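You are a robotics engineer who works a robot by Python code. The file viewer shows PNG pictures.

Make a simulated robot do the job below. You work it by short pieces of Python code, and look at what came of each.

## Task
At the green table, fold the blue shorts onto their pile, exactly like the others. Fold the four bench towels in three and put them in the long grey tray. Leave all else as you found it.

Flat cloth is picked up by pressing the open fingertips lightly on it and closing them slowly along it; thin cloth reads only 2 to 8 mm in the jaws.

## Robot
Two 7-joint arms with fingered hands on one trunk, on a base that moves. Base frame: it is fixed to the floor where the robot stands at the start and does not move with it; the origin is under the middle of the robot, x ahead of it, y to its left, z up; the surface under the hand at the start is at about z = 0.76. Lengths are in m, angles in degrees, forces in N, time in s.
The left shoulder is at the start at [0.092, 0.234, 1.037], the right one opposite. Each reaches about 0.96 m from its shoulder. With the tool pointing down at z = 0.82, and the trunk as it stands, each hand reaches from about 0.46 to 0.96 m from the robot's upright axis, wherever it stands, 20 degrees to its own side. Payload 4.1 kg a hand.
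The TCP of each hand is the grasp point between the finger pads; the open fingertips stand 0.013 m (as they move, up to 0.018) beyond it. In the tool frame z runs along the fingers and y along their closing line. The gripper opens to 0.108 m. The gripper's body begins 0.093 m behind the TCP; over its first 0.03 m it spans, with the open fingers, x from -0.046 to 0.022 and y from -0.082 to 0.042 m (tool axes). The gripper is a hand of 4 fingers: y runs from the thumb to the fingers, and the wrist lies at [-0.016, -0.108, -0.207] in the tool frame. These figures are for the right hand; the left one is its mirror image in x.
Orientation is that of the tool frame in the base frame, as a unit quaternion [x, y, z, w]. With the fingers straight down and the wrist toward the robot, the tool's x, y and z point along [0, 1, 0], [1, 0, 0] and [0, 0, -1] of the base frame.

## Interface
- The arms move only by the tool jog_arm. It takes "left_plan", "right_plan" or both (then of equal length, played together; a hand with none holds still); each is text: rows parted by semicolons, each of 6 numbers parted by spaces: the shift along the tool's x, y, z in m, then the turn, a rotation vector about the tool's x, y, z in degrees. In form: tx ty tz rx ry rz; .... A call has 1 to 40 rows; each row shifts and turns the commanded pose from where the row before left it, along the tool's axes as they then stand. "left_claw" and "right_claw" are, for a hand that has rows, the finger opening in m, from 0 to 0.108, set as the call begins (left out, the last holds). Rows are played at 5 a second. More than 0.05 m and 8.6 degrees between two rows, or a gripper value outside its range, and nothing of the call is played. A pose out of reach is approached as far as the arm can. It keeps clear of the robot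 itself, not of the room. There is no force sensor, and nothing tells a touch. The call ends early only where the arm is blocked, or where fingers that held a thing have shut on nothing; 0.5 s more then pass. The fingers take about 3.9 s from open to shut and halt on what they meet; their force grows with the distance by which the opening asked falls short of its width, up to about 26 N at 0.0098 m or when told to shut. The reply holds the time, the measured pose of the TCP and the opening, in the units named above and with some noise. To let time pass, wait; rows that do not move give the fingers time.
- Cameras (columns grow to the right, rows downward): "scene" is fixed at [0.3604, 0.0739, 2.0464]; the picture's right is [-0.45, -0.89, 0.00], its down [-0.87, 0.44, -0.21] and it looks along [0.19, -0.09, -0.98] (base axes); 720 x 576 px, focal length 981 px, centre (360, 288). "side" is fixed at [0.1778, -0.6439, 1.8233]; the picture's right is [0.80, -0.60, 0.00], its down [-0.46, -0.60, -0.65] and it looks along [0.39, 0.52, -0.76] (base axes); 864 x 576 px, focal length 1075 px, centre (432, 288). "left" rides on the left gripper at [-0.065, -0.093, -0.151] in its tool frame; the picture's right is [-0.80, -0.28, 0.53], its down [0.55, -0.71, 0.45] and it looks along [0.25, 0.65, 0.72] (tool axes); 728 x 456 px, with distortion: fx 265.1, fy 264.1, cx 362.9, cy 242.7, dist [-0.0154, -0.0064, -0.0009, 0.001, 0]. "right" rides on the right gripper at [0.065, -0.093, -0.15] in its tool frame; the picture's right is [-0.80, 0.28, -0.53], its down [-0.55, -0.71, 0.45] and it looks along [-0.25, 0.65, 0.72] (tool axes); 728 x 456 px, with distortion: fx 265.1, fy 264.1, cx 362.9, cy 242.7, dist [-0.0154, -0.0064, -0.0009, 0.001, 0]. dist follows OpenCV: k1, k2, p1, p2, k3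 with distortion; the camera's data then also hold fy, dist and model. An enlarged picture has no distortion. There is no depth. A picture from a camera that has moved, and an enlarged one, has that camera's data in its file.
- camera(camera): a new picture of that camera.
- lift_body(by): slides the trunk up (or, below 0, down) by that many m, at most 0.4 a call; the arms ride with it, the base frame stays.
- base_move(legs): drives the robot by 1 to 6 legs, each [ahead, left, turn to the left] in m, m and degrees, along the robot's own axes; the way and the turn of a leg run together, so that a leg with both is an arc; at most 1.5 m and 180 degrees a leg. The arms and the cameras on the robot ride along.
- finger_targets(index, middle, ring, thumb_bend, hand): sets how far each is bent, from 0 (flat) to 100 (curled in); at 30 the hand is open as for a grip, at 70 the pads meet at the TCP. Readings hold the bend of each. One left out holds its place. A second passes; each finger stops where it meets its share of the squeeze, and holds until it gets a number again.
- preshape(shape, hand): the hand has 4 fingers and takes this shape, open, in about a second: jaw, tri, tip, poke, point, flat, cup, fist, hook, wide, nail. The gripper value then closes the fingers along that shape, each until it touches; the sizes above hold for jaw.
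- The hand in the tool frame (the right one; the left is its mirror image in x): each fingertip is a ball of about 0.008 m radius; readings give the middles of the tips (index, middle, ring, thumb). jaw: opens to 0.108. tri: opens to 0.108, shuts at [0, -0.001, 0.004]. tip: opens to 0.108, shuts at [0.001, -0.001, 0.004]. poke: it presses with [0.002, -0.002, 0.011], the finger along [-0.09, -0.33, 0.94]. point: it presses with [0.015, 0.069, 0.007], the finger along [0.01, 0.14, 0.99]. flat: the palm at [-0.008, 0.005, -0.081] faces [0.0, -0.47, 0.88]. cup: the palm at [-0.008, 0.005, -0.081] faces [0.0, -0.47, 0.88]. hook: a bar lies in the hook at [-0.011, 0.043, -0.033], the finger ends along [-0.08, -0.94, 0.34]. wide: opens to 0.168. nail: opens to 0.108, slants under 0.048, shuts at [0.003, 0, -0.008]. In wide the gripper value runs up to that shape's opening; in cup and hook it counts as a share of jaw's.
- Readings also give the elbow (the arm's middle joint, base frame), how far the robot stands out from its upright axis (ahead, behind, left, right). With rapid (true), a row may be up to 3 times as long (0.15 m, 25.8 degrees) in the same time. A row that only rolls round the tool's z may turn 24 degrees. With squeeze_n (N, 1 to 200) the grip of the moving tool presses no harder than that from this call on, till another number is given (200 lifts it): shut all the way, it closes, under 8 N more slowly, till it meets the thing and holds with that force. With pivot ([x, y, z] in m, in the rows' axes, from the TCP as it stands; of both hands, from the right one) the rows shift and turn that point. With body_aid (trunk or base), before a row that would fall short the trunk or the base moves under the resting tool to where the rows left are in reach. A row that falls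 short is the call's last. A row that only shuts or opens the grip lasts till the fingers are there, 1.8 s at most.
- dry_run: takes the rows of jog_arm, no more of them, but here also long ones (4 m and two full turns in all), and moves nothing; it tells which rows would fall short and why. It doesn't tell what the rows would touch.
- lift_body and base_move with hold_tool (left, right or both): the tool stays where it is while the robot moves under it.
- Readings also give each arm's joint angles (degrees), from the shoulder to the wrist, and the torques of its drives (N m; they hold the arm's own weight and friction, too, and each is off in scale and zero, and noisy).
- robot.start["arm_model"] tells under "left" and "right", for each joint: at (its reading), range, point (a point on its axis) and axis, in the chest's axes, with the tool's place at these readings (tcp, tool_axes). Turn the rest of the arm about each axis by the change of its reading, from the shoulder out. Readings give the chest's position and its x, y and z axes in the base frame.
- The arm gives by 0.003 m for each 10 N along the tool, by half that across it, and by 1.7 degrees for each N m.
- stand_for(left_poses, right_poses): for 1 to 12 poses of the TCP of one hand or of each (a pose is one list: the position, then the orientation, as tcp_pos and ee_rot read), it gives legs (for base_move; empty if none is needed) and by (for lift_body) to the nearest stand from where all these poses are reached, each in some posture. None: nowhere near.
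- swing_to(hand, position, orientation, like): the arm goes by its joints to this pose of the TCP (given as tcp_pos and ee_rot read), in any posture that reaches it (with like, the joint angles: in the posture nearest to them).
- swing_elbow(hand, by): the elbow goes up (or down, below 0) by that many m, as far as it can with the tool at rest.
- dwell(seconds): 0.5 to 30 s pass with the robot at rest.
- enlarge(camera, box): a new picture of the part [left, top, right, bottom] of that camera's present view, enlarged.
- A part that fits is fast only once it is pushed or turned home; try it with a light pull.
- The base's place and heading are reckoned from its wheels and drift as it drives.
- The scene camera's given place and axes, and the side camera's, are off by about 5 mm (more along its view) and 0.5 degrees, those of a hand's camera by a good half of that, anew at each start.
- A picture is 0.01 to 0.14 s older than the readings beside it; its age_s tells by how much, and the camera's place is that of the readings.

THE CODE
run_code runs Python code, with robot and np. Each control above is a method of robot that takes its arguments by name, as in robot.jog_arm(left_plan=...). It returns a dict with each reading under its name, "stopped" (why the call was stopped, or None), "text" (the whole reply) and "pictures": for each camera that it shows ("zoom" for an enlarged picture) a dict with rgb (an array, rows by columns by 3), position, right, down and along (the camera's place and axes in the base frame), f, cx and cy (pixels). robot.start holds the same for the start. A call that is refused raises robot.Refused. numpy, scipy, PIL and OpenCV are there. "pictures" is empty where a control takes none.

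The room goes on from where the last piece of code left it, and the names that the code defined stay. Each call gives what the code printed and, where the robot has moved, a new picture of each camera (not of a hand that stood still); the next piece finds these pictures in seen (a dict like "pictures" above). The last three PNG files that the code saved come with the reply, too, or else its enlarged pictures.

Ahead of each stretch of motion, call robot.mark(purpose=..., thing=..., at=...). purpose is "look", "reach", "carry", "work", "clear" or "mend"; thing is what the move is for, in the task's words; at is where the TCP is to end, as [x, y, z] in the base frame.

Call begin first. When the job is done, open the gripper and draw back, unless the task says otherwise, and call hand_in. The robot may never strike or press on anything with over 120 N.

Request:
begin()

```text
The code runs in /workdir/runs/start0.
clock: 0.0
left_tcp_pos: [0.6451, 0.0835, 0.9719]
left_ee_rot: [0.707, 0.707, -0.001, -0.001]
left_grip_width: 0.1077
left_shape: jaw
left_bend: [30.0, 30.0, 30.0, 30.0]
left_fingertips: [[-0.009, 0.0607, 0.0039], [0.0094, 0.0625, 0.0038], [0.0278, 0.062, -0.0003], [0.0075, -0.0609, 0.0023]]
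left_joint angles: [82.4, 47.9, -55.3, 116.8, 62.2, -98.6, 79.5]
left_joint torques: [25.24, 7.11, 9.57, -0.38, -1.75, 0.26, 0.08]
left_elbow: [0.433, 0.407, 1.062]
right_tcp_pos: [0.5169, -0.3851, 0.9167]
right_ee_rot: [0.707, 0.707, -0.001, -0.001]
right_grip_width: 0.1079
right_shape: jaw
right_bend: [30.0, 30.0, 30.0, 30.0]
right_fingertips: [[0.0092, 0.0616, 0.0048], [-0.01, 0.0627, 0.0037], [-0.028, 0.062, 0.0001], [-0.0065, -0.0604, 0.0023]]
right_joint angles: [37.6, 98.6, -22.7, 116.4, -96.1, 66.9, -143.0]
right_joint torques: [8.56, 12.16, 6.95, -3.02, 0.64, -0.95, 0.08]
right_elbow: [0.149, -0.609, 1.099]
trunk travel left (down, up): [-0.525, 0.415]
robot x, y, heading: [0.0005, 0.0048, 0.3]
stands out: [0.73, 0.29, 0.48, 0.69]
chest position: [0.0038, -0.0013, 1.0184]
chest axes: [[1.0, 0.0001, -0.0037], [-0.0001, 1.0, 0.0013], [0.0037, -0.0013, 1.0]]
at 0 s; pictures: scene, right, left, side
```

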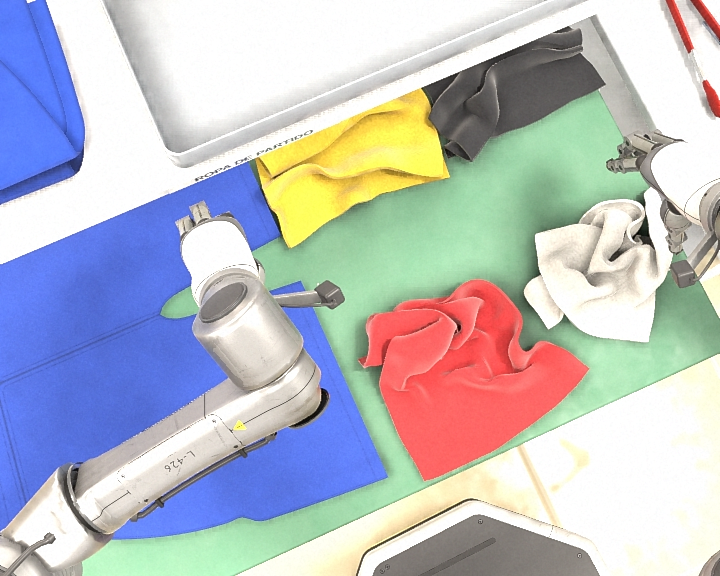

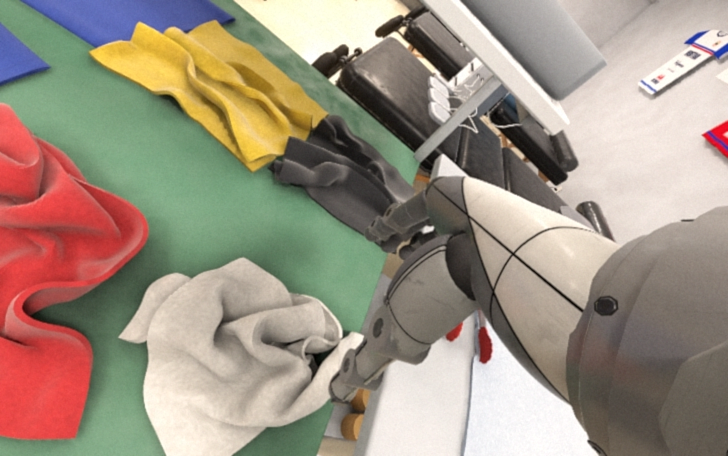

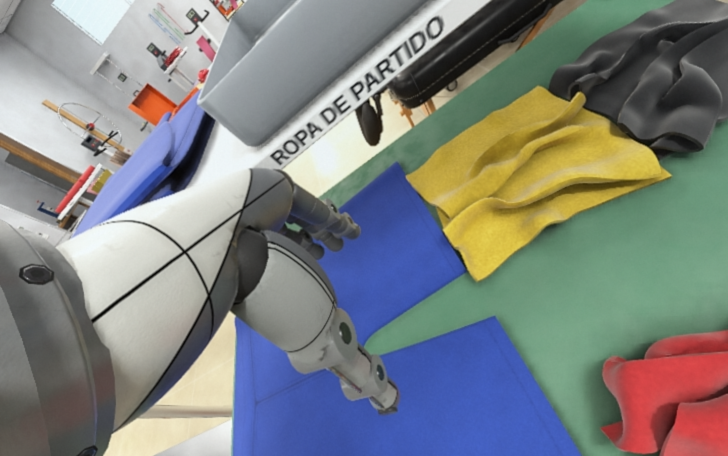

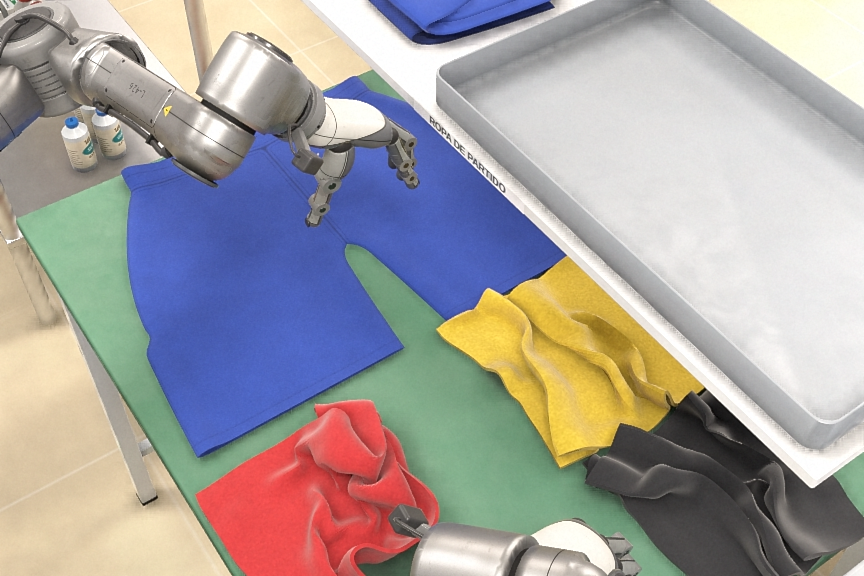

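```python
import numpy as np, cv2, json
from PIL import Image
print(robot.start.keys())
for k,v in robot.start.items():
    if k not in ('pictures','text'): print(k, v)
for k,v in robot.start['pictures'].items():
    print(k,{a:b for a,b in v.items() if a!='rgb'})
z=robot.enlarge(camera='scene',box=[0,0,240,240])
Image.fromarray(z['pictures']['zoom']['rgb']).save('a.png')
z=robot.enlarge(camera='side',box=[330,0,600,150])
Image.fromarray(z['pictures']['zoom']['rgb']).save('b.png')
print(z['pictures']['zoom']['rgb'].shape)
```

```text
dict_keys(['stopped', 'text', 'clock', 'left_tcp_pos', 'left_ee_rot', 'left_grip_width', 'left_shape', 'left_bend', 'left_fingertips', 'left_joint angles', 'left_joint torques', 'left_elbow', 'right_tcp_pos', 'right_ee_rot', 'right_grip_width', 'right_shape', 'right_bend', 'right_fingertips', 'right_joint angles', 'right_joint torques', 'right_elbow', 'trunk travel left (down, up)', 'robot x, y, heading', 'stands out', 'chest position', 'chest axes', 'pictures', 'arm_model'])
stopped None
clock 0.0
left_tcp_pos [0.6451, 0.0835, 0.9719]
left_ee_rot [0.707, 0.707, -0.001, -0.001]
left_grip_width 0.1077
left_shape jaw
left_bend [30.0, 30.0, 30.0, 30.0]
left_fingertips [[-0.009, 0.0607, 0.0039], [0.0094, 0.0625, 0.0038], [0.0278, 0.062, -0.0003], [0.0075, -0.0609, 0.0023]]
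left_joint angles [82.4, 47.9, -55.3, 116.8, 62.2, -98.6, 79.5]
left_joint torques [25.24, 7.11, 9.57, -0.38, -1.75, 0.26, 0.08]
left_elbow [0.433, 0.407, 1.062]
right_tcp_pos [0.5169, -0.3851, 0.9167]
right_ee_rot [0.707, 0.707, -0.001, -0.001]
right_grip_width 0.1079
right_shape jaw
right_bend [30.0, 30.0, 30.0, 30.0]
right_fingertips [[0.0092, 0.0616, 0.0048], [-0.01, 0.0627, 0.0037], [-0.028, 0.062, 0.0001], [-0.0065, -0.0604, 0.0023]]
right_joint angles [37.6, 98.6, -22.7, 116.4, -96.1, 66.9, -143.0]
right_joint torques [8.56, 12.16, 6.95, -3.02, 0.64, -0.95, 0.08]
right_elbow [0.149, -0.609, 1.099]
trunk travel left (down, up) [-0.525, 0.415]
robot x, y, heading [0.0005, 0.0048, 0.3]
stands out [0.73, 0.29, 0.48, 0.69]
chest position [0.0038, -0.0013, 1.0184]
chest axes [[1.0, 0.0001, -0.0037], [-0.0001, 1.0, 0.0013], [0.0037, -0.0013, 1.0]]
arm_model {'left': {'at': [82.45, 47.88, -55.27, 116.85, 62.17, -98.63, 79.52], 'range': [[-66.0, 170.0], [-23.0, 147.0], [-147.0, 147.0], [2.0, 144.0], [-164.0, 164.0], [-115.0, 115.0], [-172.0, 172.0]], 'point': [[0.0662, 0.1669, 0.0003], [0.0877, 0.235, 0.0184], [0.1856, 0.2948, 0.0236], [0.4295, 0.4085, 0.0446], [0.466, 0.3087, 0.0742], [0.5286, 0.1025, 0.1647], [0.562, 0.1024, 0.1209]], 'axis': [[0.0011, -0.9557, -0.2943], [0.1279, -0.2918, 0.9479], [-0.8523, -0.5211, -0.0454], [0.1839, -0.2172, -0.9587], [-0.0521, 0.9718, -0.2302], [-0.7822, -0.183, -0.5955], [-0.606, 0.0016, 0.7955]], 'slides': [False, False, False, False, False, False, False], 'tcp': [0.6379, 0.0859, -0.0417], 'tool_axes': [[0.0001, 1.0, -0.0019], [1.0, -0.0001, 0.0052], [0.0052, -0.0019, -1.0]]}, 'right': {'at': [37.65, 98.62, -22.69, 116.38, -96.1, 66.86, -143.03], 'range': [[-66.0, 170.0], [-23.0, 147.0], [-147.0, 147.0], [2.0, 144.0], [-164.0, 164.0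], [-115.0, 115.0], [-172.0, 172.0]], 'point': [[0.0662, -0.1644, 0.0008], [0.0795, -0.2366, 0.0052], [0.0899, -0.3491, 0.026], [0.1445, -0.6074, 0.082], [0.2474, -0.5747, 0.1043], [0.4007, -0.3984, 0.1098], [0.4341, -0.3985, 0.066]], 'axis': [[-0.0011, -0.955, 0.2967], [-0.7896, -0.1812, -0.5862], [0.0903, -0.9793, 0.1811], [-0.2552, 0.153, 0.9547], [0.8223, 0.5538, 0.1311], [-0.4786, 0.7976, -0.3671], [0.6062, -0.0023, -0.7953]], 'slides': [False, False, False, False, False, False, False], 'tcp': [0.5101, -0.3828, -0.0966], 'tool_axes': [[-0.0005, 1.0, -0.0033], [1.0, 0.0005, 0.0055], [0.0055, -0.0033, -1.0]]}}
scene {'position': array([0.3604, 0.0739, 2.0464]), 'right': array([-0.4467, -0.8947,  0.    ]), 'down': array([-0.8747,  0.4367, -0.2104]), 'along': array([ 0.1882, -0.094 , -0.9776]), 'f': 980.7, 'cx': 360.0, 'cy': 288.0, 'age_s': 0.034}
right {'position': array([ 0.4235, -0.3206,  1.0674]), 'right': array([ 0.2835, -0.7973,  0.5328]), 'down': array([-0.7068, -0.5493, -0.4458]), 'along': array([ 0.6481, -0.2502, -0.7193]), 'f': 265.1, 'cx': 362.9, 'cy': 242.7, 'fy': 264.1, 'dist': array([-0.0154, -0.0064, -0.0009,  0.001 ,  0.    ]), 'model': 'radial', 'age_s': 0.016}
left {'position': array([0.5518, 0.0183, 1.1228]), 'right': array([-0.285 , -0.7974, -0.5319]), 'down': array([-0.706 ,  0.55  , -0.4462]), 'along': array([ 0.6483,  0.2484, -0.7198]), 'f': 265.1, 'cx': 362.9, 'cy': 242.7, 'fy': 264.1, 'dist': array([-0.0154, -0.0064, -0.0009,  0.001 ,  0.    ]), 'model': 'radial', 'age_s': 0.02}
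side {'position': array([ 0.1778, -0.6439,  1.8233]), 'right': array([ 0.797, -0.604,  0.   ]), 'down': array([-0.4572, -0.6032, -0.6536]), 'along': array([ 0.3948,  0.5209, -0.7569]), 'f': 1074.8, 'cx': 432.0, 'cy': 288.0, 'age_s': 0.016}
(576, 864, 3)
at 0 s; pictures: a.png, b.png
```

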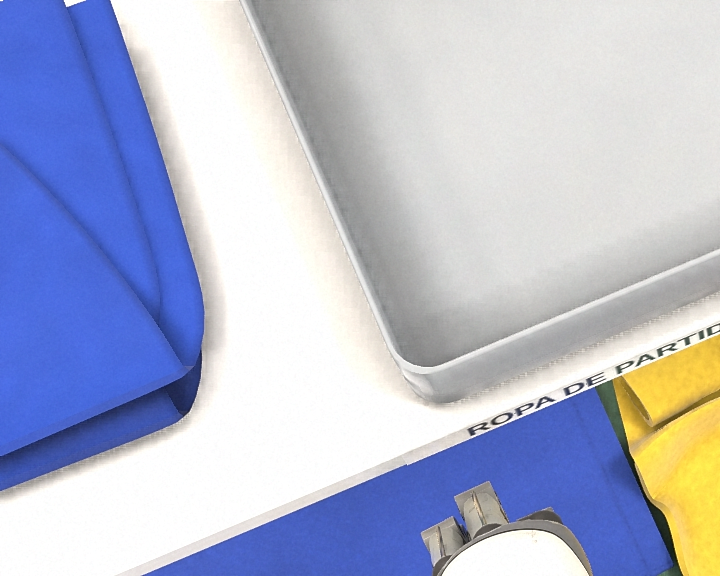

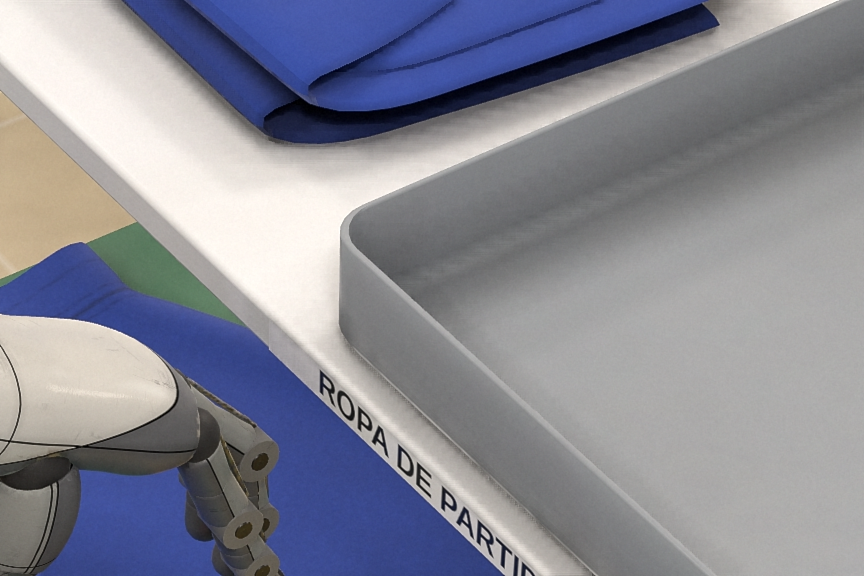

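```python
from scipy.spatial.transform import Rotation as Rot
def ray(c,u,v):
    if 'dist' in c and c.get('dist') is not None:
        K=np.array([[c['f'],0,c['cx']],[0,c.get('fy',c['f']),c['cy']],[0,0,1.]])
        p=cv2.undistortPoints(np.array([[[u,v]]],float),K,np.array(c['dist'],float))[0,0]
    else: p=np.array([(u-c['cx'])/c['f'],(v-c['cy'])/c['f']])
    d=np.array(c['along'])+p[0]*np.array(c['right'])+p[1]*np.array(c['down'])
    return np.array(c['position'],float),d/np.linalg.norm(d)
def onz(c,u,v,z):
    o,d=ray(c,u,v); return o+d*(z-o[2])/d[2]
def proj(c,P):
    P=np.asarray(P,float); q=P-np.array(c['position'])
    zz=q@np.array(c['along']); x=q@np.array(c['right'])/zz; y=q@np.array(c['down'])/zz
    if 'dist' in c and c.get('dist') is not None:
        k1,k2,p1,p2,k3=c['dist']; r2=x*x+y*y; s=1+k1*r2+k2*r2*r2+k3*r2**3
        xd=x*s+2*p1*x*y+p2*(r2+2*x*x); yd=y*s+p1*(r2+2*y*y)+2*p2*x*y
        bad=(r2>4.5)|(zz<=0)
        u=np.where(bad,-1e4,c['f']*xd+c['cx']); v=np.where(bad,-1e4,c.get('fy',c['f'])*yd+c['cy'])
        return np.stack([u,v],-1)
    return np.stack([c['f']*x+c['cx'],c['f']*y+c['cy']],-1)
def tri(*obs):
    A=np.zeros((3,3));b=np.zeros(3);R=[]
    for c,u,v in obs:
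        o,d=ray(c,u,v);M=np.eye(3)-np.outer(d,d);A+=M;b+=M@o;R.append((o,d))
    p=np.linalg.solve(A,b)
    return p.round(4),[round(float(np.linalg.norm(np.cross(p-o,d))),4) for o,d in R]
def ortho(c,z,xr=(0.2,1.15),yr=(-0.6,0.9),s=800,grid=0.1):
    xs=np.arange(xr[1],xr[0],-1/s); ys=np.arange(yr[1],yr[0],-1/s)
    Y,X=np.meshgrid(ys,xs); P=np.stack([X,Y,np.full_like(X,z)],-1)
    uv=proj(c,P).astype(np.float32)
    im=cv2.remap(np.ascontiguousarray(c['rgb']),uv[...,0]-0.5,uv[...,1]-0.5,cv2.INTER_CUBIC)
    if grid:
        ov=im.copy()
        for x in np.arange(np.ceil(xr[0]/grid)*grid,xr[1],grid):
            r=int(round((xr[1]-x)*s)); cv2.line(ov,(0,r),(im.shape[1],r),(0,0,0),1)
        for y in np.arange(np.ceil(yr[0]/grid)*grid,yr[1],grid):
            r=int(round((yr[1]-y)*s)); cv2.line(ov,(r,0),(r,im.shape[0]),(0,0,0),1)
        im=cv2.addWeighted(im,0.7,ov,0.3,0)
        for x in np.arange(np.ceil(xr[0]/grid)*grid,xr[1],grid):
            r=int(round((xr[1]-x)*s)); cv2.putText(im,'%.2f'%x,(2,r-2),0,0.4,(255,0,255),1)
        for y in np.arange(np.ceil(yr[0]/grid)*grid,yr[1],grid):
            r=int(round((yr[1]-y)*s)); cv2.putText(im,'%.2f'%y,(r+2,12),0,0.4,(255,0,255),1)
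    return im
def save(im,n): Image.fromarray(im).save(n)
S=robot.start['pictures']
print('leg corner',tri((S['scene'],302,281),(S['side'],403,348),(S['left'],495,316)))
print('leg corner2',tri((S['scene'],387,477),(S['side'],198,458)))
print('crotch',tri((S['scene'],160,315),(S['side'],349,244)))
print('tray corner top',tri((S['scene'],176,153),(S['side'],438,72)))
print('shelf corner',tri((S['scene'],598,15),(S['side'],812,487)))
print('label left',tri((S['scene'],194,180),(S['side'],430,119),(S['left'],274,160)))
print('pile corner',tri((S['scene'],61,139),(S['side'],413,40)))
save(ortho(S['scene'],0.76),'a.png');save(ortho(S['side'],0.76),'b.png')
```

```text
leg corner (array([0.6438, 0.0188, 0.778 ]), [0.0042, 0.0074, 0.0037])
leg corner2 (array([0.3643, 0.0322, 0.7771]), [0.0054, 0.0054])
crotch (array([0.6863, 0.2047, 0.7766]), [0.0037, 0.0037])
tray corner top (array([0.7455, 0.0888, 1.1059]), [0.0039, 0.0039])
shelf corner (array([ 0.7547, -0.4471,  0.9519]), [0.0096, 0.0096])
label left (array([0.7327, 0.0845, 1.0487]), [0.0039, 0.0045, 0.0019])
pile corner (array([0.8101, 0.1955, 1.0678]), [0.0221, 0.0221])
at 0 s; pictures: a.png, b.png
```

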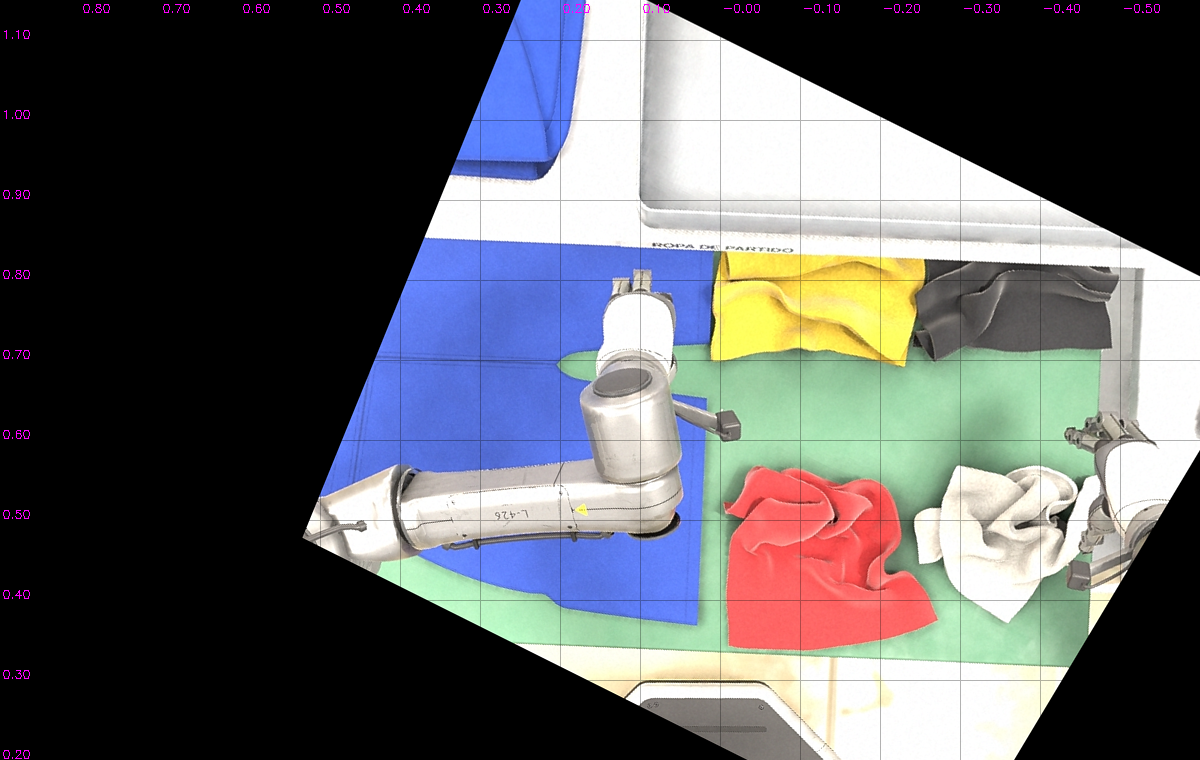

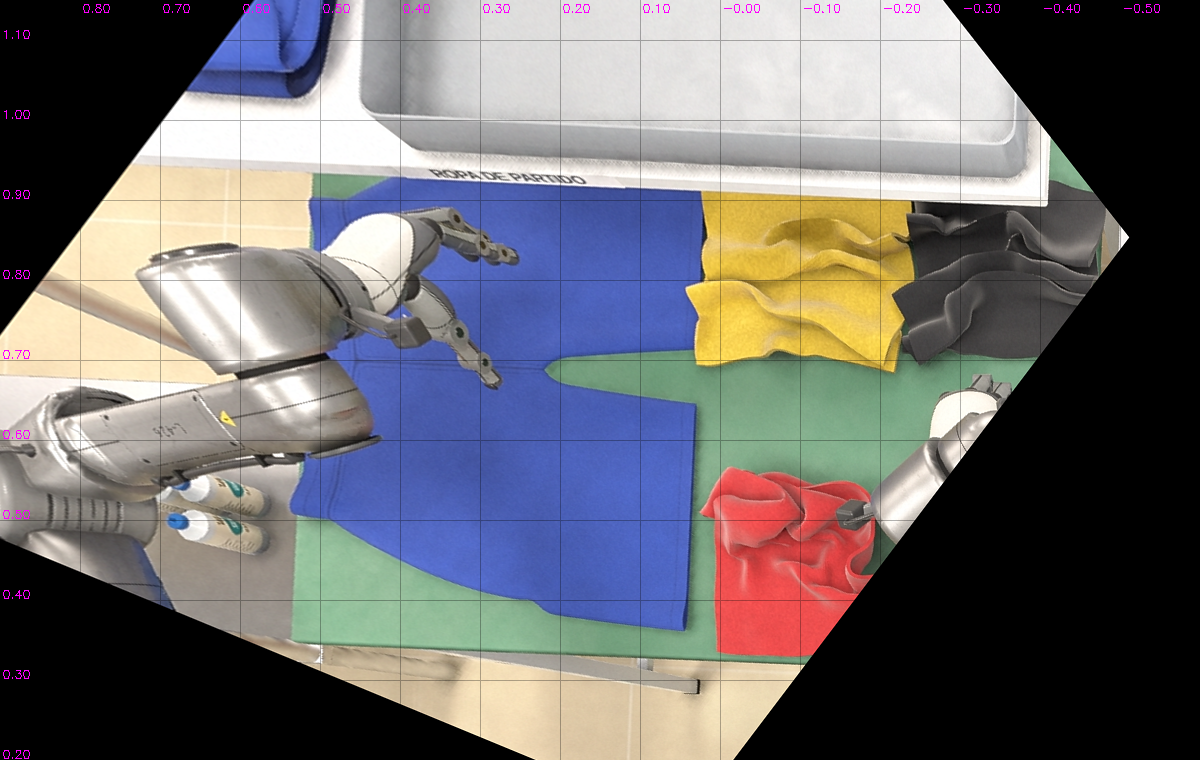

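```python
z=robot.enlarge(camera='left',box=[40,50,280,260]); save(z['pictures']['zoom']['rgb'],'a.png')
z=robot.enlarge(camera='side',box=[360,0,560,70]); save(z['pictures']['zoom']['rgb'],'b.png')
z=robot.enlarge(camera='scene',box=[0,0,130,215]); save(z['pictures']['zoom']['rgb'],'c.png')
```

```text
at 0 s; pictures: a.png, b.png, c.png
```

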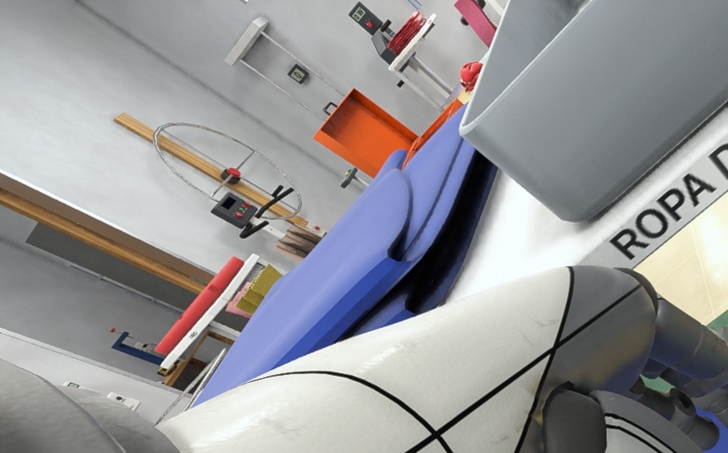

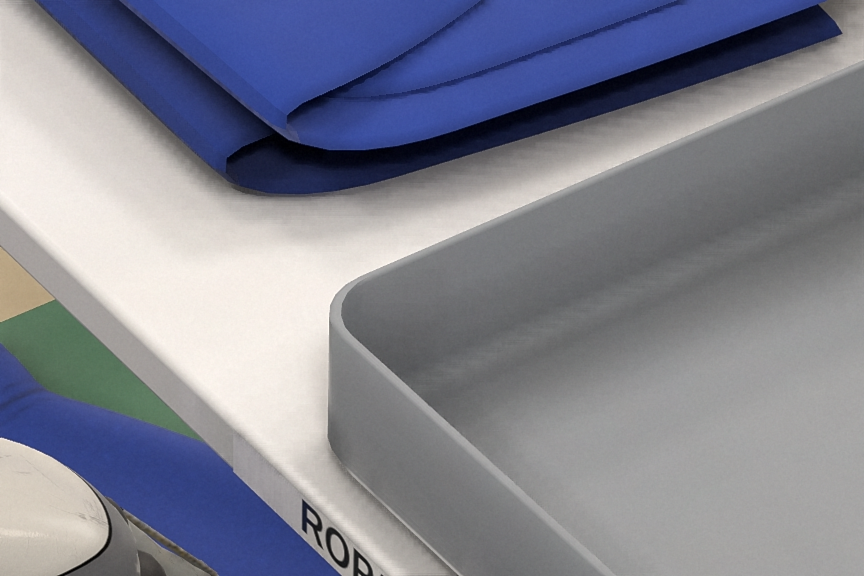

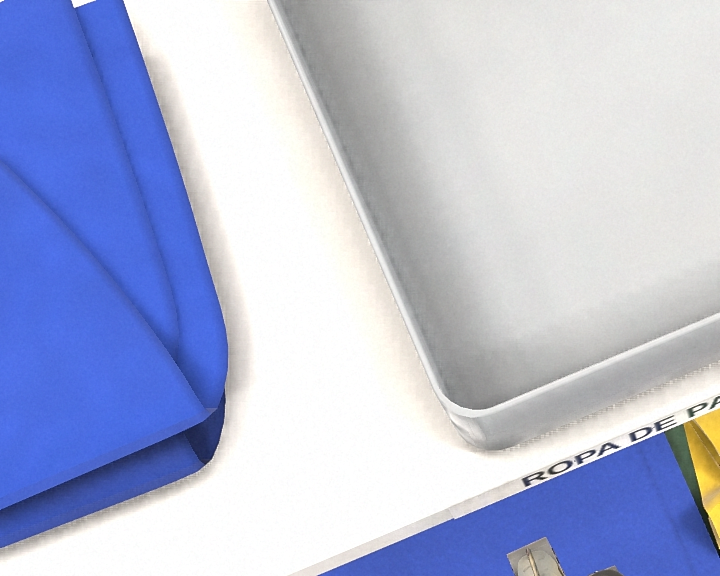

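```python
import time
Z={}
def zoom(cam,box,name=None,fn=None):
    z=robot.enlarge(camera=cam,box=[int(b) for b in box])['pictures']['zoom']
    if name: Z[name]=z
    if fn: save(z['rgb'],fn)
    return z
zoom('left',[300,100,620,400],'l0','a.png')
zoom('scene',[220,0,720,400],'s0','b.png')
zoom('side',[100,50,580,370],'d0','c.png')
print({k:v for k,v in Z['l0'].items() if k!='rgb'})
print(onz(S['left'],397,163,0.765), onz(S['side'],356,76,0.765), onz(S['side'],122,170,0.765))
```

```text
{'position': array([0.5518, 0.0183, 1.1228]), 'right': array([-0.285 , -0.7974, -0.5319]), 'down': array([-0.706 ,  0.55  , -0.4462]), 'along': array([ 0.6483,  0.2484, -0.7198]), 'f': 387.0, 'cx': 216.5, 'cy': 214.5, 'age_s': 0.02}
[1.00340972 0.00720707 0.765     ] [0.9001369  0.50642803 0.765     ] [0.51008287 0.53208711 0.765     ]
at 0 s; pictures: a.png, b.png, c.png
```

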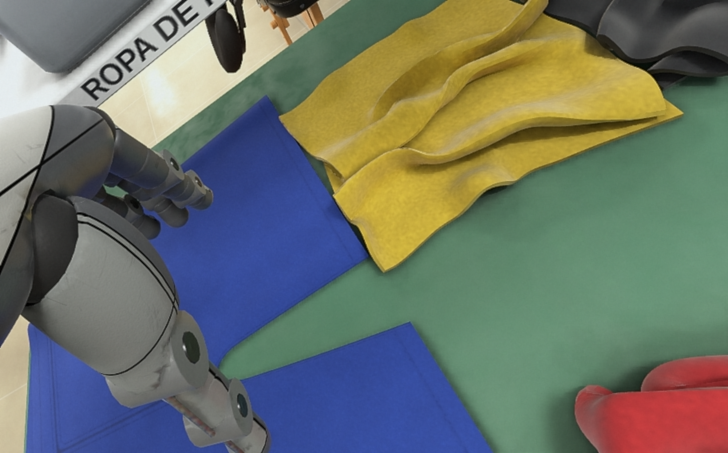

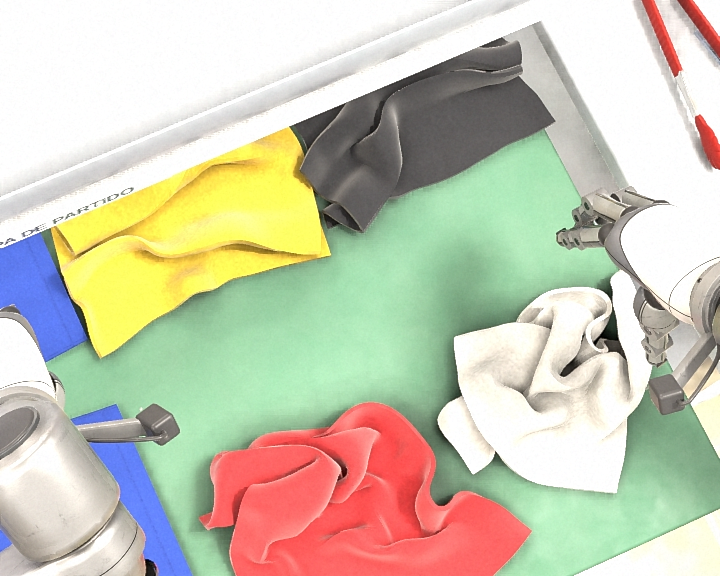

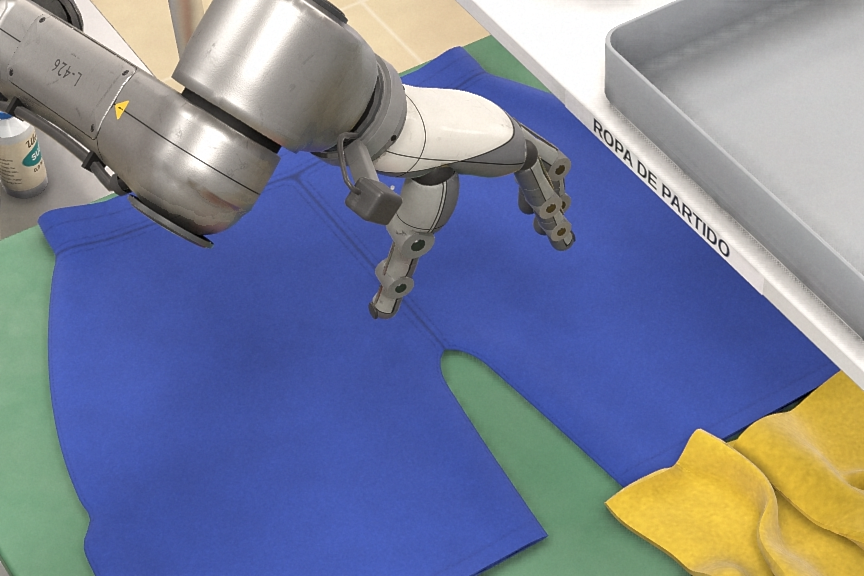

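```python
from scipy.spatial.transform import Slerp
AM=robot.start['arm_model']
ST={'r':robot.start}
def chest(r=None):
    r=r or ST['r']; return np.array(r['chest position']),np.array(r['chest axes']).T
def fk(h,q,ch=None):
    m=AM[h]; cp,cR=ch if ch is not None else chest()
    R=np.eye(3);t=np.zeros(3);pts=[];axs=[]
    for i in range(7):
        p=np.array(m['point'][i]);a=np.array(m['axis'][i]);a=a/np.linalg.norm(a)
        pts.append(R@p+t);axs.append(R@a)
        Ri=Rot.from_rotvec(a*np.radians(q[i]-m['at'][i])).as_matrix()
        t=R@(p-Ri@p)+t;R=R@Ri
    tcp=R@np.array(m['tcp'])+t; TR=R@np.array(m['tool_axes']).T
    return cR@tcp+cp, cR@TR, np.array(pts)@cR.T+cp, np.array(axs)@cR.T
im1=S['scene']['rgb'].copy(); im2=S['side']['rgb'].copy()
for h in('left','right'):
    p,R,pts,ax=fk(h,robot.start[h+'_joint angles']); print(h,p.round(4),R.round(3).T,pts.round(3))
    print('in tool',((pts-p)@R).round(3)[3:], (ax@R).round(3)[3:])
    tips=np.array(robot.start[h+'_tcp_pos'])+np.array(robot.start[h+'_fingertips'])@Rot.from_quat(robot.start[h+'_ee_rot']).as_matrix().T
    for im,c in((im1,S['scene']),(im2,S['side'])):
        uv=proj(c,np.vstack([pts,p]))
        for a,b in zip(uv[:-1],uv[1:]): cv2.line(im,tuple(a.astype(int)),tuple(b.astype(int)),(255,0,0),1); cv2.circle(im,tuple(b.astype(int)),3,(255,0,0),-1)
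        for a in proj(c,tips): cv2.circle(im,tuple(a.round().astype(int)),2,(255,255,0),-1)
save(im1,'a.png');save(im2,'b.png')
```

```text
left [0.6417 0.0851 0.9738] [[-0.001  1.    -0.   ]
 [ 1.     0.001 -0.   ]
 [-0.    -0.    -1.   ]] [[0.07  0.166 1.019]
 [0.092 0.234 1.037]
 [0.189 0.294 1.042]
 [0.433 0.407 1.062]
 [0.47  0.308 1.091]
 [0.534 0.101 1.181]
 [0.567 0.101 1.137]]
in tool [[ 0.322 -0.208 -0.088]
 [ 0.223 -0.171 -0.117]
 [ 0.016 -0.108 -0.207]
 [ 0.016 -0.075 -0.163]] [[-0.215  0.179  0.96 ]
 [ 0.972 -0.054  0.228]
 [-0.182 -0.785  0.592]
 [ 0.    -0.602 -0.799]]
right [ 0.5133 -0.3839  0.9188] [[-0.     1.    -0.002]
 [ 1.     0.     0.   ]
 [ 0.    -0.002 -1.   ]] [[ 0.07  -0.166  1.019]
 [ 0.083 -0.238  1.023]
 [ 0.094 -0.35   1.044]
 [ 0.149 -0.609  1.099]
 [ 0.252 -0.576  1.121]
 [ 0.405 -0.4    1.126]
 [ 0.438 -0.4    1.082]]
in tool [[-0.225 -0.365 -0.18 ]
 [-0.193 -0.262 -0.202]
 [-0.016 -0.108 -0.207]
 [-0.016 -0.075 -0.163]] [[ 0.15  -0.251 -0.956]
 [ 0.553  0.823 -0.129]
 [ 0.799 -0.481  0.362]
 [ 0.     0.602  0.799]]
at 0 s; pictures: a.png, b.png
```

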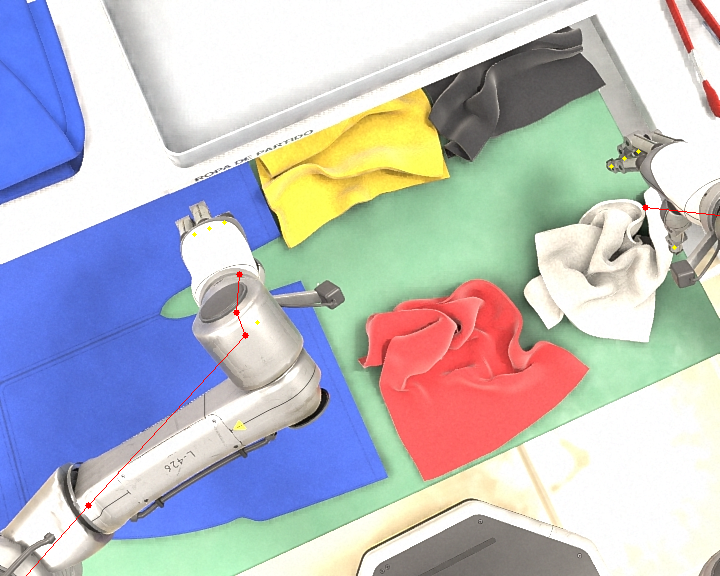

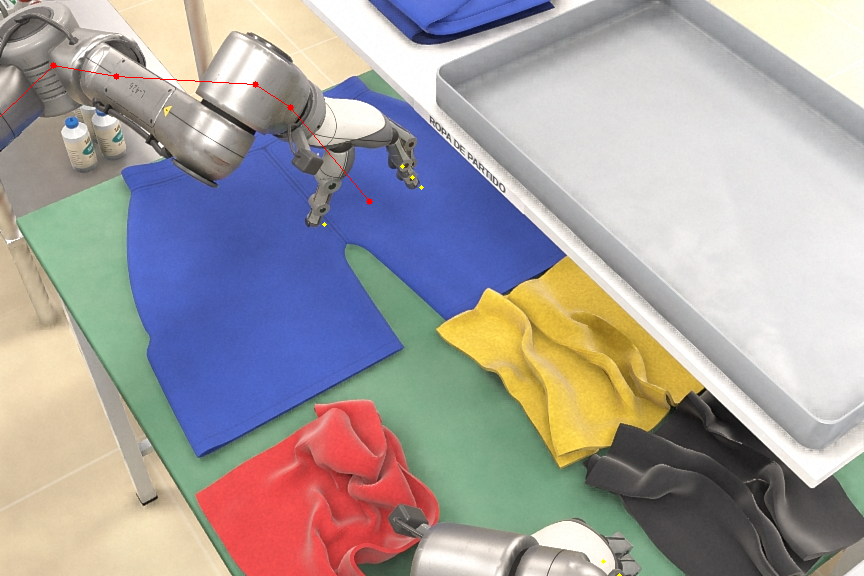

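```python
zoom('side',[300,290,460,397],'d1','a.png')
zoom('side',[130,380,290,487],'d2','b.png')
zoom('right',[380,0,640,200],'r1','c.png')
```

```text
at 0 s; pictures: a.png, b.png, c.png
```

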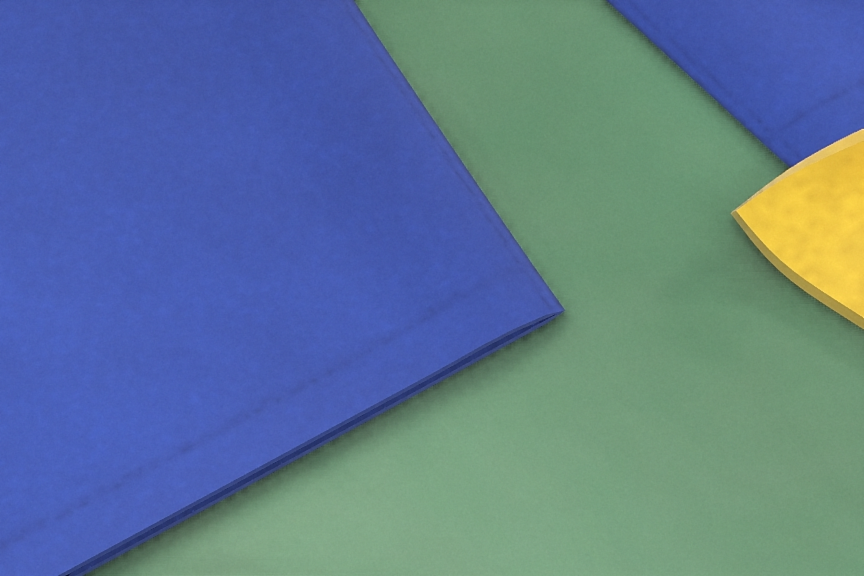

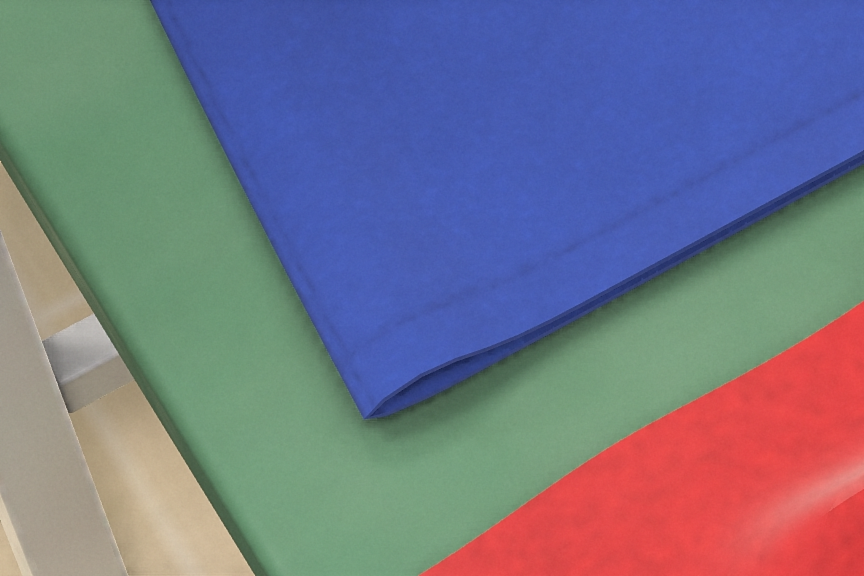

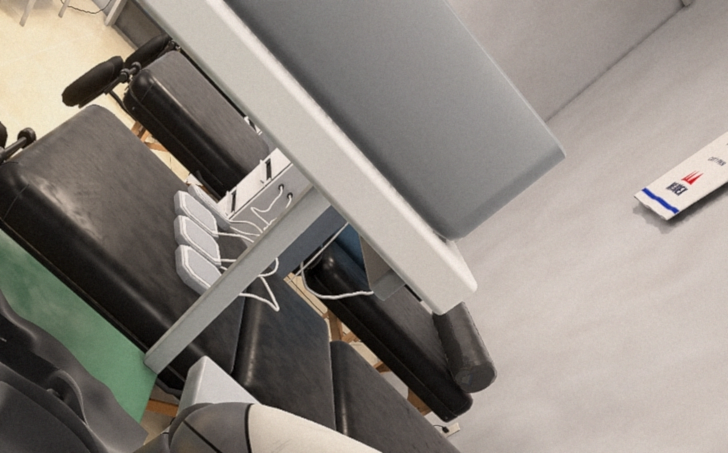

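```python
def patch(cam,c,u,v,half=20,out=240):
    H,W=c['rgb'].shape[:2]
    hw=max(half,W/12); hh=hw*H/W
    cu=min(max(u,hw),W-hw); cv_=min(max(v,hh),H-hh)
    z=robot.enlarge(camera=cam,box=[int(cu-hw),int(cv_-hh),int(cu+hw),int(cv_+hh)])['pictures']['zoom']
    us=u+(np.arange(out)+0.5-out/2)*2*half/out; vs=v+(np.arange(out)+0.5-out/2)*2*half/out
    U,V=np.meshgrid(us,vs)
    if c.get('dist') is not None:
        K=np.array([[c['f'],0,c['cx']],[0,c['fy'],c['cy']],[0,0,1.]])
        p=cv2.undistortPoints(np.stack([U,V],-1).reshape(-1,1,2),K,np.array(c['dist'],float)).reshape(out,out,2)
    else: p=np.stack([(U-c['cx'])/c['f'],(V-c['cy'])/c['f']],-1)
    im=cv2.remap(z['rgb'],(p[...,0]*z['f']+z['cx']-0.5).astype(np.float32),(p[...,1]*z['f']+z['cy']-0.5).astype(np.float32),cv2.INTER_LINEAR)
    return im
feats={'hemin':{'scene':(302,281),'side':(404,348),'left':(495,316),'right':(50,67)},
'yL':{'scene':(289,248),'side':(436,329),'left':(477,281),'right':(90,54)},
'yR':{'scene':(450,178),'side':(560,468),'left':(672,176),'right':(252,171)},
'redL':{'scene':(423,481),'side':(196,494)},'redR':{'scene':(590,369),'right':(77,437)},
'hemout':{'scene':(387,477),'side':(198,458)},
'shelfc':{'scene':(598,15),'side':(812,487),'right':(569,124)},
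'white':{'scene':(535,235),'right':(243,258)},
'R':{'scene':(195,179),'side':(431,119),'left':(274,160)}}
t0=time.time();tiles=[];idx=[]
for n,d in feats.items():
    for cam,(u,v) in d.items():
        im=patch(cam,S[cam],u,v,half=10,out=160).copy()
        cv2.line(im,(80,0),(80,10),(255,0,255),1);cv2.line(im,(0,80),(10,80),(255,0,255),1);cv2.circle(im,(80,80),1,(255,0,255),-1)
        cv2.putText(im,n+' '+cam,(2,155),0,0.4,(255,0,255),1); tiles.append(im)
while len(tiles)%7: tiles.append(np.zeros_like(tiles[0]))
save(np.vstack([np.hstack(tiles[i:i+7]) for i in range(0,len(tiles),7)]),'a.png'); print(time.time()-t0)
```

```text
19.32708430290222
at 0 s; pictures: a.png
```

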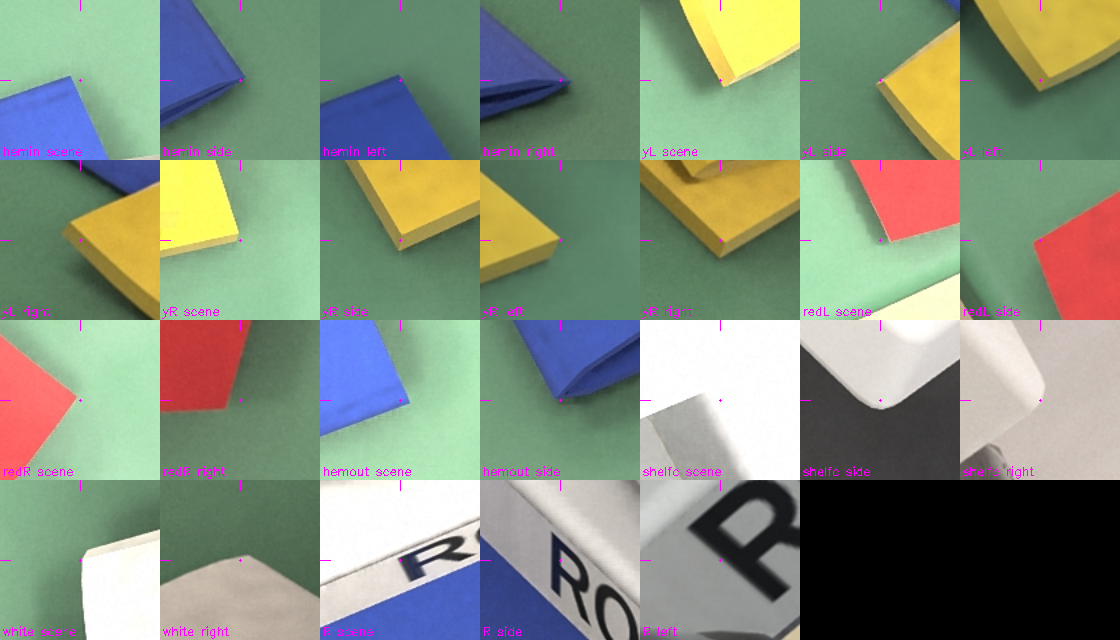

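```python
from scipy.optimize import least_squares
OBS=[]  # (feature, camname, camdict, u, v)
def add(n,cam,c,u,v): OBS.append((n,cam,{k:x for k,x in c.items() if k!='rgb'},u,v))
F={'hemin':{'scene':(300.75,280.5),'side':(404.6,347.75),'left':(495,315.4),'right':(51.25,67.25)},
'yL':{'scene':(290.9,247.75),'side':(436.1,329),'left':(477.75,280.9),'right':(88.9,51.75)},
'yR':{'scene':(449.75,177.25),'side':(560.25,467.4),'left':(672,175.75),'right':(252.4,171.25)},
'redL':{'scene':(424.25,481.1),'side':(195.4,494.4)},'redR':{'scene':(589.6,368.6),'right':(75.25,438)},
'hemout':{'scene':(388.25,477.4),'side':(198.1,457.9)},
'R':{'scene':(195,179.1),'side':(430.1,115.6),'left':(270,156.5)}}
for n,d in F.items():
    for cam,(u,v) in d.items(): add(n,cam,S[cam],u,v)
CAMS=['scene','side','left','right']; CAL={k:np.zeros(6) for k in CAMS}
def corr(c,cam,p=None):
    p=CAL[cam] if p is None else p
    M=np.array([c['right'],c['down'],c['along']]).T; M2=M@Rot.from_rotvec(p[3:]).as_matrix()
    d=dict(c); d['position']=np.array(c['position'])+M@p[:3]; d['right'],d['down'],d['along']=M2.T; return d
def BA(zprior={},known={}):
    names=sorted(set(o[0] for o in OBS))
    P0=[known[n] if n in known else tri(*[(o[2],o[3],o[4]) for o in OBS if o[0]==n])[0] for n in names]
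    def res(x):
        r=[];P=x[24:].reshape(-1,3)
        for n,cam,c,u,v in OBS:
            i=CAMS.index(cam); r+=list((proj(corr(c,cam,x[6*i:6*i+6]),P[names.index(n)])-[u,v])/0.4)
        for i,cam in enumerate(CAMS):
            k=1 if i<2 else 0.55
            r+=list(x[6*i:6*i+3]/(k*np.array([0.004,0.004,0.007])))+list(x[6*i+3:6*i+6]/(k*np.radians(0.4)))
        for n,p in known.items(): r+=list((P[names.index(n)]-p)/0.0015)
        for n,z in zprior.items(): r.append((P[names.index(n)][2]-z)/0.001)
        return np.array(r)
    s=least_squares(res,np.r_[np.zeros(24),np.ravel(P0)],x_scale=0.01)
    for i,cam in enumerate(CAMS): CAL[cam]=s.x[6*i:6*i+6]; print(cam,(CAL[cam][:3]*1000).round(1),np.degrees(CAL[cam][3:]).round(2))
    cov=np.linalg.inv(s.jac.T@s.jac); sd=np.sqrt(np.diag(cov))[24:].reshape(-1,3)
    for n,p,e in zip(names,s.x[24:].reshape(-1,3),sd): print(n,p.round(4),e.round(4))
    print('rms',np.sqrt(np.mean(s.fun[:2*len(OBS)]**2))*0.4)
BA()
C={k:corr(S[k],k) for k in CAMS}
r1=corr(Z['r1'],'right')
print('shelf bottom corner',tri((C['scene'],596,14.1),(C['side'],812,488.1),(r1,438,315)))
print('shelf top corner',tri((C['side'],813,479),(r1,478,285)))
print('tray top corner',tri((C['side'],822,423),(r1,566,155)))
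print('post foot',onz(r1,150,365,0.765))
```

```text
scene [-0.6 -0.4 -2.5] [-0.   -0.04 -0.12]
side [ 1.  -0.4 -2.3] [-0.21  0.53 -0.42]
left [2.2 0.2 4.2] [-0.05  0.03 -0.  ]
right [-0.4 -1.1 -5.8] [ 0.12 -0.17  0.21]
R [0.7401 0.0841 1.0449] [0.0027 0.002  0.0024]
hemin [0.6542 0.0183 0.7576] [0.0027 0.0021 0.0037]
hemout [0.3693 0.03   0.7603] [0.0022 0.0023 0.004 ]
redL [ 0.3441 -0.0094  0.7594] [0.0022 0.0022 0.0041]
redR [ 0.3768 -0.2723  0.7576] [0.0022 0.0019 0.0052]
yL [0.6987 0.0113 0.7687] [0.0028 0.0021 0.0037]
yR [ 0.6937 -0.2286  0.7612] [0.0028 0.0019 0.0036]
rms 0.11181772875561585
shelf bottom corner (array([ 0.7289, -0.4554,  1.0138]), [0.0412, 0.0179, 0.0278])
shelf top corner (array([ 0.7166, -0.4742,  1.0483]), [0.0014, 0.0014])
tray top corner (array([ 0.7313, -0.4557,  1.0931]), [0.0004, 0.0004])
post foot [ 1.03065654 -0.47145699  0.765     ]
at 0 s; pictures: none, as the robot has not moved
```

```python
RD=np.array([[0,1,0],[1,0,0],[0,0,-1.]]).T
def ori(h,yaw=0,pitch=0,roll=0):
    # yaw about z; pitch>0 tips fingers toward tool +y; roll>0 about the closing line, lowering the index side
    s=1 if h=='right' else -1
    return Rot.from_euler('z',yaw,degrees=True).as_matrix()@Rot.from_euler('y',-pitch,degrees=True).as_matrix()@Rot.from_euler('x',-s*roll,degrees=True).as_matrix()@RD
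def quat(R): return [float(x) for x in Rot.from_matrix(R).as_quat()]
def meas(h,r=None):
    r=r or ST['r']; return np.array(r[h+'_tcp_pos']),Rot.from_quat(r[h+'_ee_rot']).as_matrix()
CMD={h:meas(h) for h in('left','right')}
def ik(h,p,R,q0,ch,w=0.03,it=60,qpref=None):
    q=np.array(q0,float); rg=np.array(AM[h]['range']); 
    for k in range(it):
        t,TR,pts,ax=fk(h,q,ch)
        e=np.r_[p-t,0.3*Rot.from_matrix(R@TR.T).as_rotvec()]
        if np.linalg.norm(e)<3e-4: break
        J=np.vstack([np.cross(ax,t-pts).T,0.3*ax.T])
        m=np.minimum(q-rg[:,0],rg[:,1]-q); W=np.clip(m/25,0.1,1)
        JW=J*W; dq=W*(JW.T@np.linalg.solve(JW@JW.T+1e-4*np.eye(6),e))
        dq=np.degrees(dq); dq*=min(1,10/np.abs(dq).max()); q=np.clip(q+dq,rg[:,0],rg[:,1])
    return q,np.linalg.norm(e)
def chest_at(x,y,hd,dz):
    R=Rot.from_euler('z',hd,degrees=True).as_matrix(); return np.array([x,y,1.0184+dz])+R@np.array([0.005,0,0]),R
def interp(start,wps,step=0.045,ang=8.0,n=None):
    out=[];p0,R0=start
    for i,(p,R) in enumerate(wps):
        p=np.array(p,float); rv=Rot.from_matrix(R0.T@R).as_rotvec()
        k=n[i] if n else max(1,int(np.ceil(max(np.linalg.norm(p-p0)/step,np.degrees(np.linalg.norm(rv))/ang))))
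        for j in range(1,k+1): out.append((p0+(p-p0)*j/k,R0@Rot.from_rotvec(rv*j/k).as_matrix()))
        p0,R0=p,R
    return out
def simpath(h,wps,ch,q0=None,start=None,show=True):
    q=np.array(ST['r'][h+'_joint angles'] if q0 is None else q0); cur=start or fk(h,q,ch)[:2]
    for p,R in wps:
        for pp,RR in interp(cur,[(p,R)]): q,e=ik(h,pp,RR,q,ch)
        cur=(np.array(p,float),R); pts=fk(h,q,ch)[2]
        if show: print(h,np.round(p,3),'err %.3f'%e,q.round(0),'elb',pts[3].round(2),'wr',pts[5].round(3))
    return q
for h in('left','right'):
    q=np.array(AM[h]['at']); q[3]=2; pts=fk(h,q)[2]; print(np.linalg.norm(pts[5]-pts[1]))
print(ori('right',45,10,30).T.round(2))
for bx,by,dz in[(0,0.25,-0.05),(0,0.25,0.0)]:
    ch=chest_at(bx,by,0,dz); print(bx,by,dz)
    simpath('right',[((0.6,0.03,0.85),ori('right',40,10,30)),((0.975,0.035,0.77),ori('right',40,10,30)),((0.7,0.04,0.9),ori('right',40,10,30)),((0.395,0.055,0.79),ori('right',40,-10,0))],ch)
    simpath('left',[((0.6,0.5,0.85),ori('left',-40,10,30)),((0.88,0.485,0.77),ori('left',-40,10,30)),((0.7,0.5,0.88),ori('left',-40,10,30)),((0.53,0.505,0.79),ori('left',-40,0,0))],ch)
```

```text
0.7181004449362556
0.7157213700519044
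[[-0.55  0.67 -0.49]
 [ 0.7   0.7   0.17]
 [ 0.46 -0.25 -0.85]]
0 0.25 -0.05
right [0.6  0.03 0.85] err 0.000 [  59.   70.  -39.  124. -128.   72. -161.] elb [ 0.31 -0.3   0.97] wr [0.436 0.009 1.016]
right [0.975 0.035 0.77 ] err 0.086 [  93.   36. -115.   38.  -85.   14. -172.] elb [ 0.46 -0.07  1.03] wr [0.763 0.027 0.921]
right [0.7  0.04 0.9 ] err 0.000 [ 103.   71.  -92.  103. -115.   46. -157.] elb [ 0.34 -0.24  1.14] wr [0.536 0.019 1.066]
right [0.395 0.055 0.79 ] err 0.000 [  98.   86.  -94.  137.  -95.   51. -145.] elb [ 0.26 -0.3   1.11] wr [ 0.351 -0.003  1.013]
left [0.6  0.5  0.85] err 0.000 [ 57.  77. -56. 140.  35. -68.  38.] elb [0.28 0.82 0.97] wr [0.436 0.521 1.016]
left [0.88  0.485 0.77 ] err 0.000 [ 69.  47. -67.  78.  42. -44.  15.] elb [0.42 0.68 0.92] wr [0.716 0.506 0.936]
left [0.7  0.5  0.88] err 0.000 [ 67.  70. -59. 121.  43. -63.  29.] elb [0.33 0.79 0.99] wr [0.536 0.521 1.046]
left [0.53  0.505 0.79 ] err 0.000 [ 55.  87. -55. 138.  73. -51.  31.] elb [0.23 0.84 1.01] wr [0.457 0.587 0.997]
0 0.25 0.0
right [0.6  0.03 0.85] err 0.000 [  54.   69.  -41.  125. -134.   70. -160.] elb [ 0.31 -0.3   0.99] wr [0.436 0.009 1.016]
right [0.975 0.035 0.77 ] err 0.074 [  88.   34. -108.   36.  -95.   14. -172.] elb [ 0.47 -0.07  1.04] wr [0.762 0.028 0.923]
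right [0.7  0.04 0.9 ] err 0.000 [  69.   64.  -51.  105. -127.   63. -168.] elb [ 0.36 -0.26  1.03] wr [0.536 0.019 1.066]
right [0.395 0.055 0.79 ] err 0.000 [  35.   63.  -23.  136. -107.   88. -154.] elb [ 0.26 -0.3   0.9 ] wr [ 0.351 -0.003  1.013]
left [0.6  0.5  0.85] err 0.000 [ 53.  75. -61. 138.  26. -65.  41.] elb [0.28 0.82 1.  ] wr [0.436 0.521 1.016]
left [0.88  0.485 0.77 ] err 0.000 [ 66.  45. -69.  75.  37. -39.  18.] elb [0.42 0.67 0.95] wr [0.716 0.506 0.936]
left [0.7  0.5  0.88] err 0.000 [ 62.  69. -62. 121.  36. -60.  32.] elb [0.33 0.79 1.01] wr [0.536 0.521 1.046]
left [0.53  0.505 0.79 ] err 0.000 [ 51.  84. -61. 137.  63. -47.  34.] elb [0.23 0.84 1.04] wr [0.457 0.587 0.997]
at 0 s; pictures: none, as the robot has not moved
```

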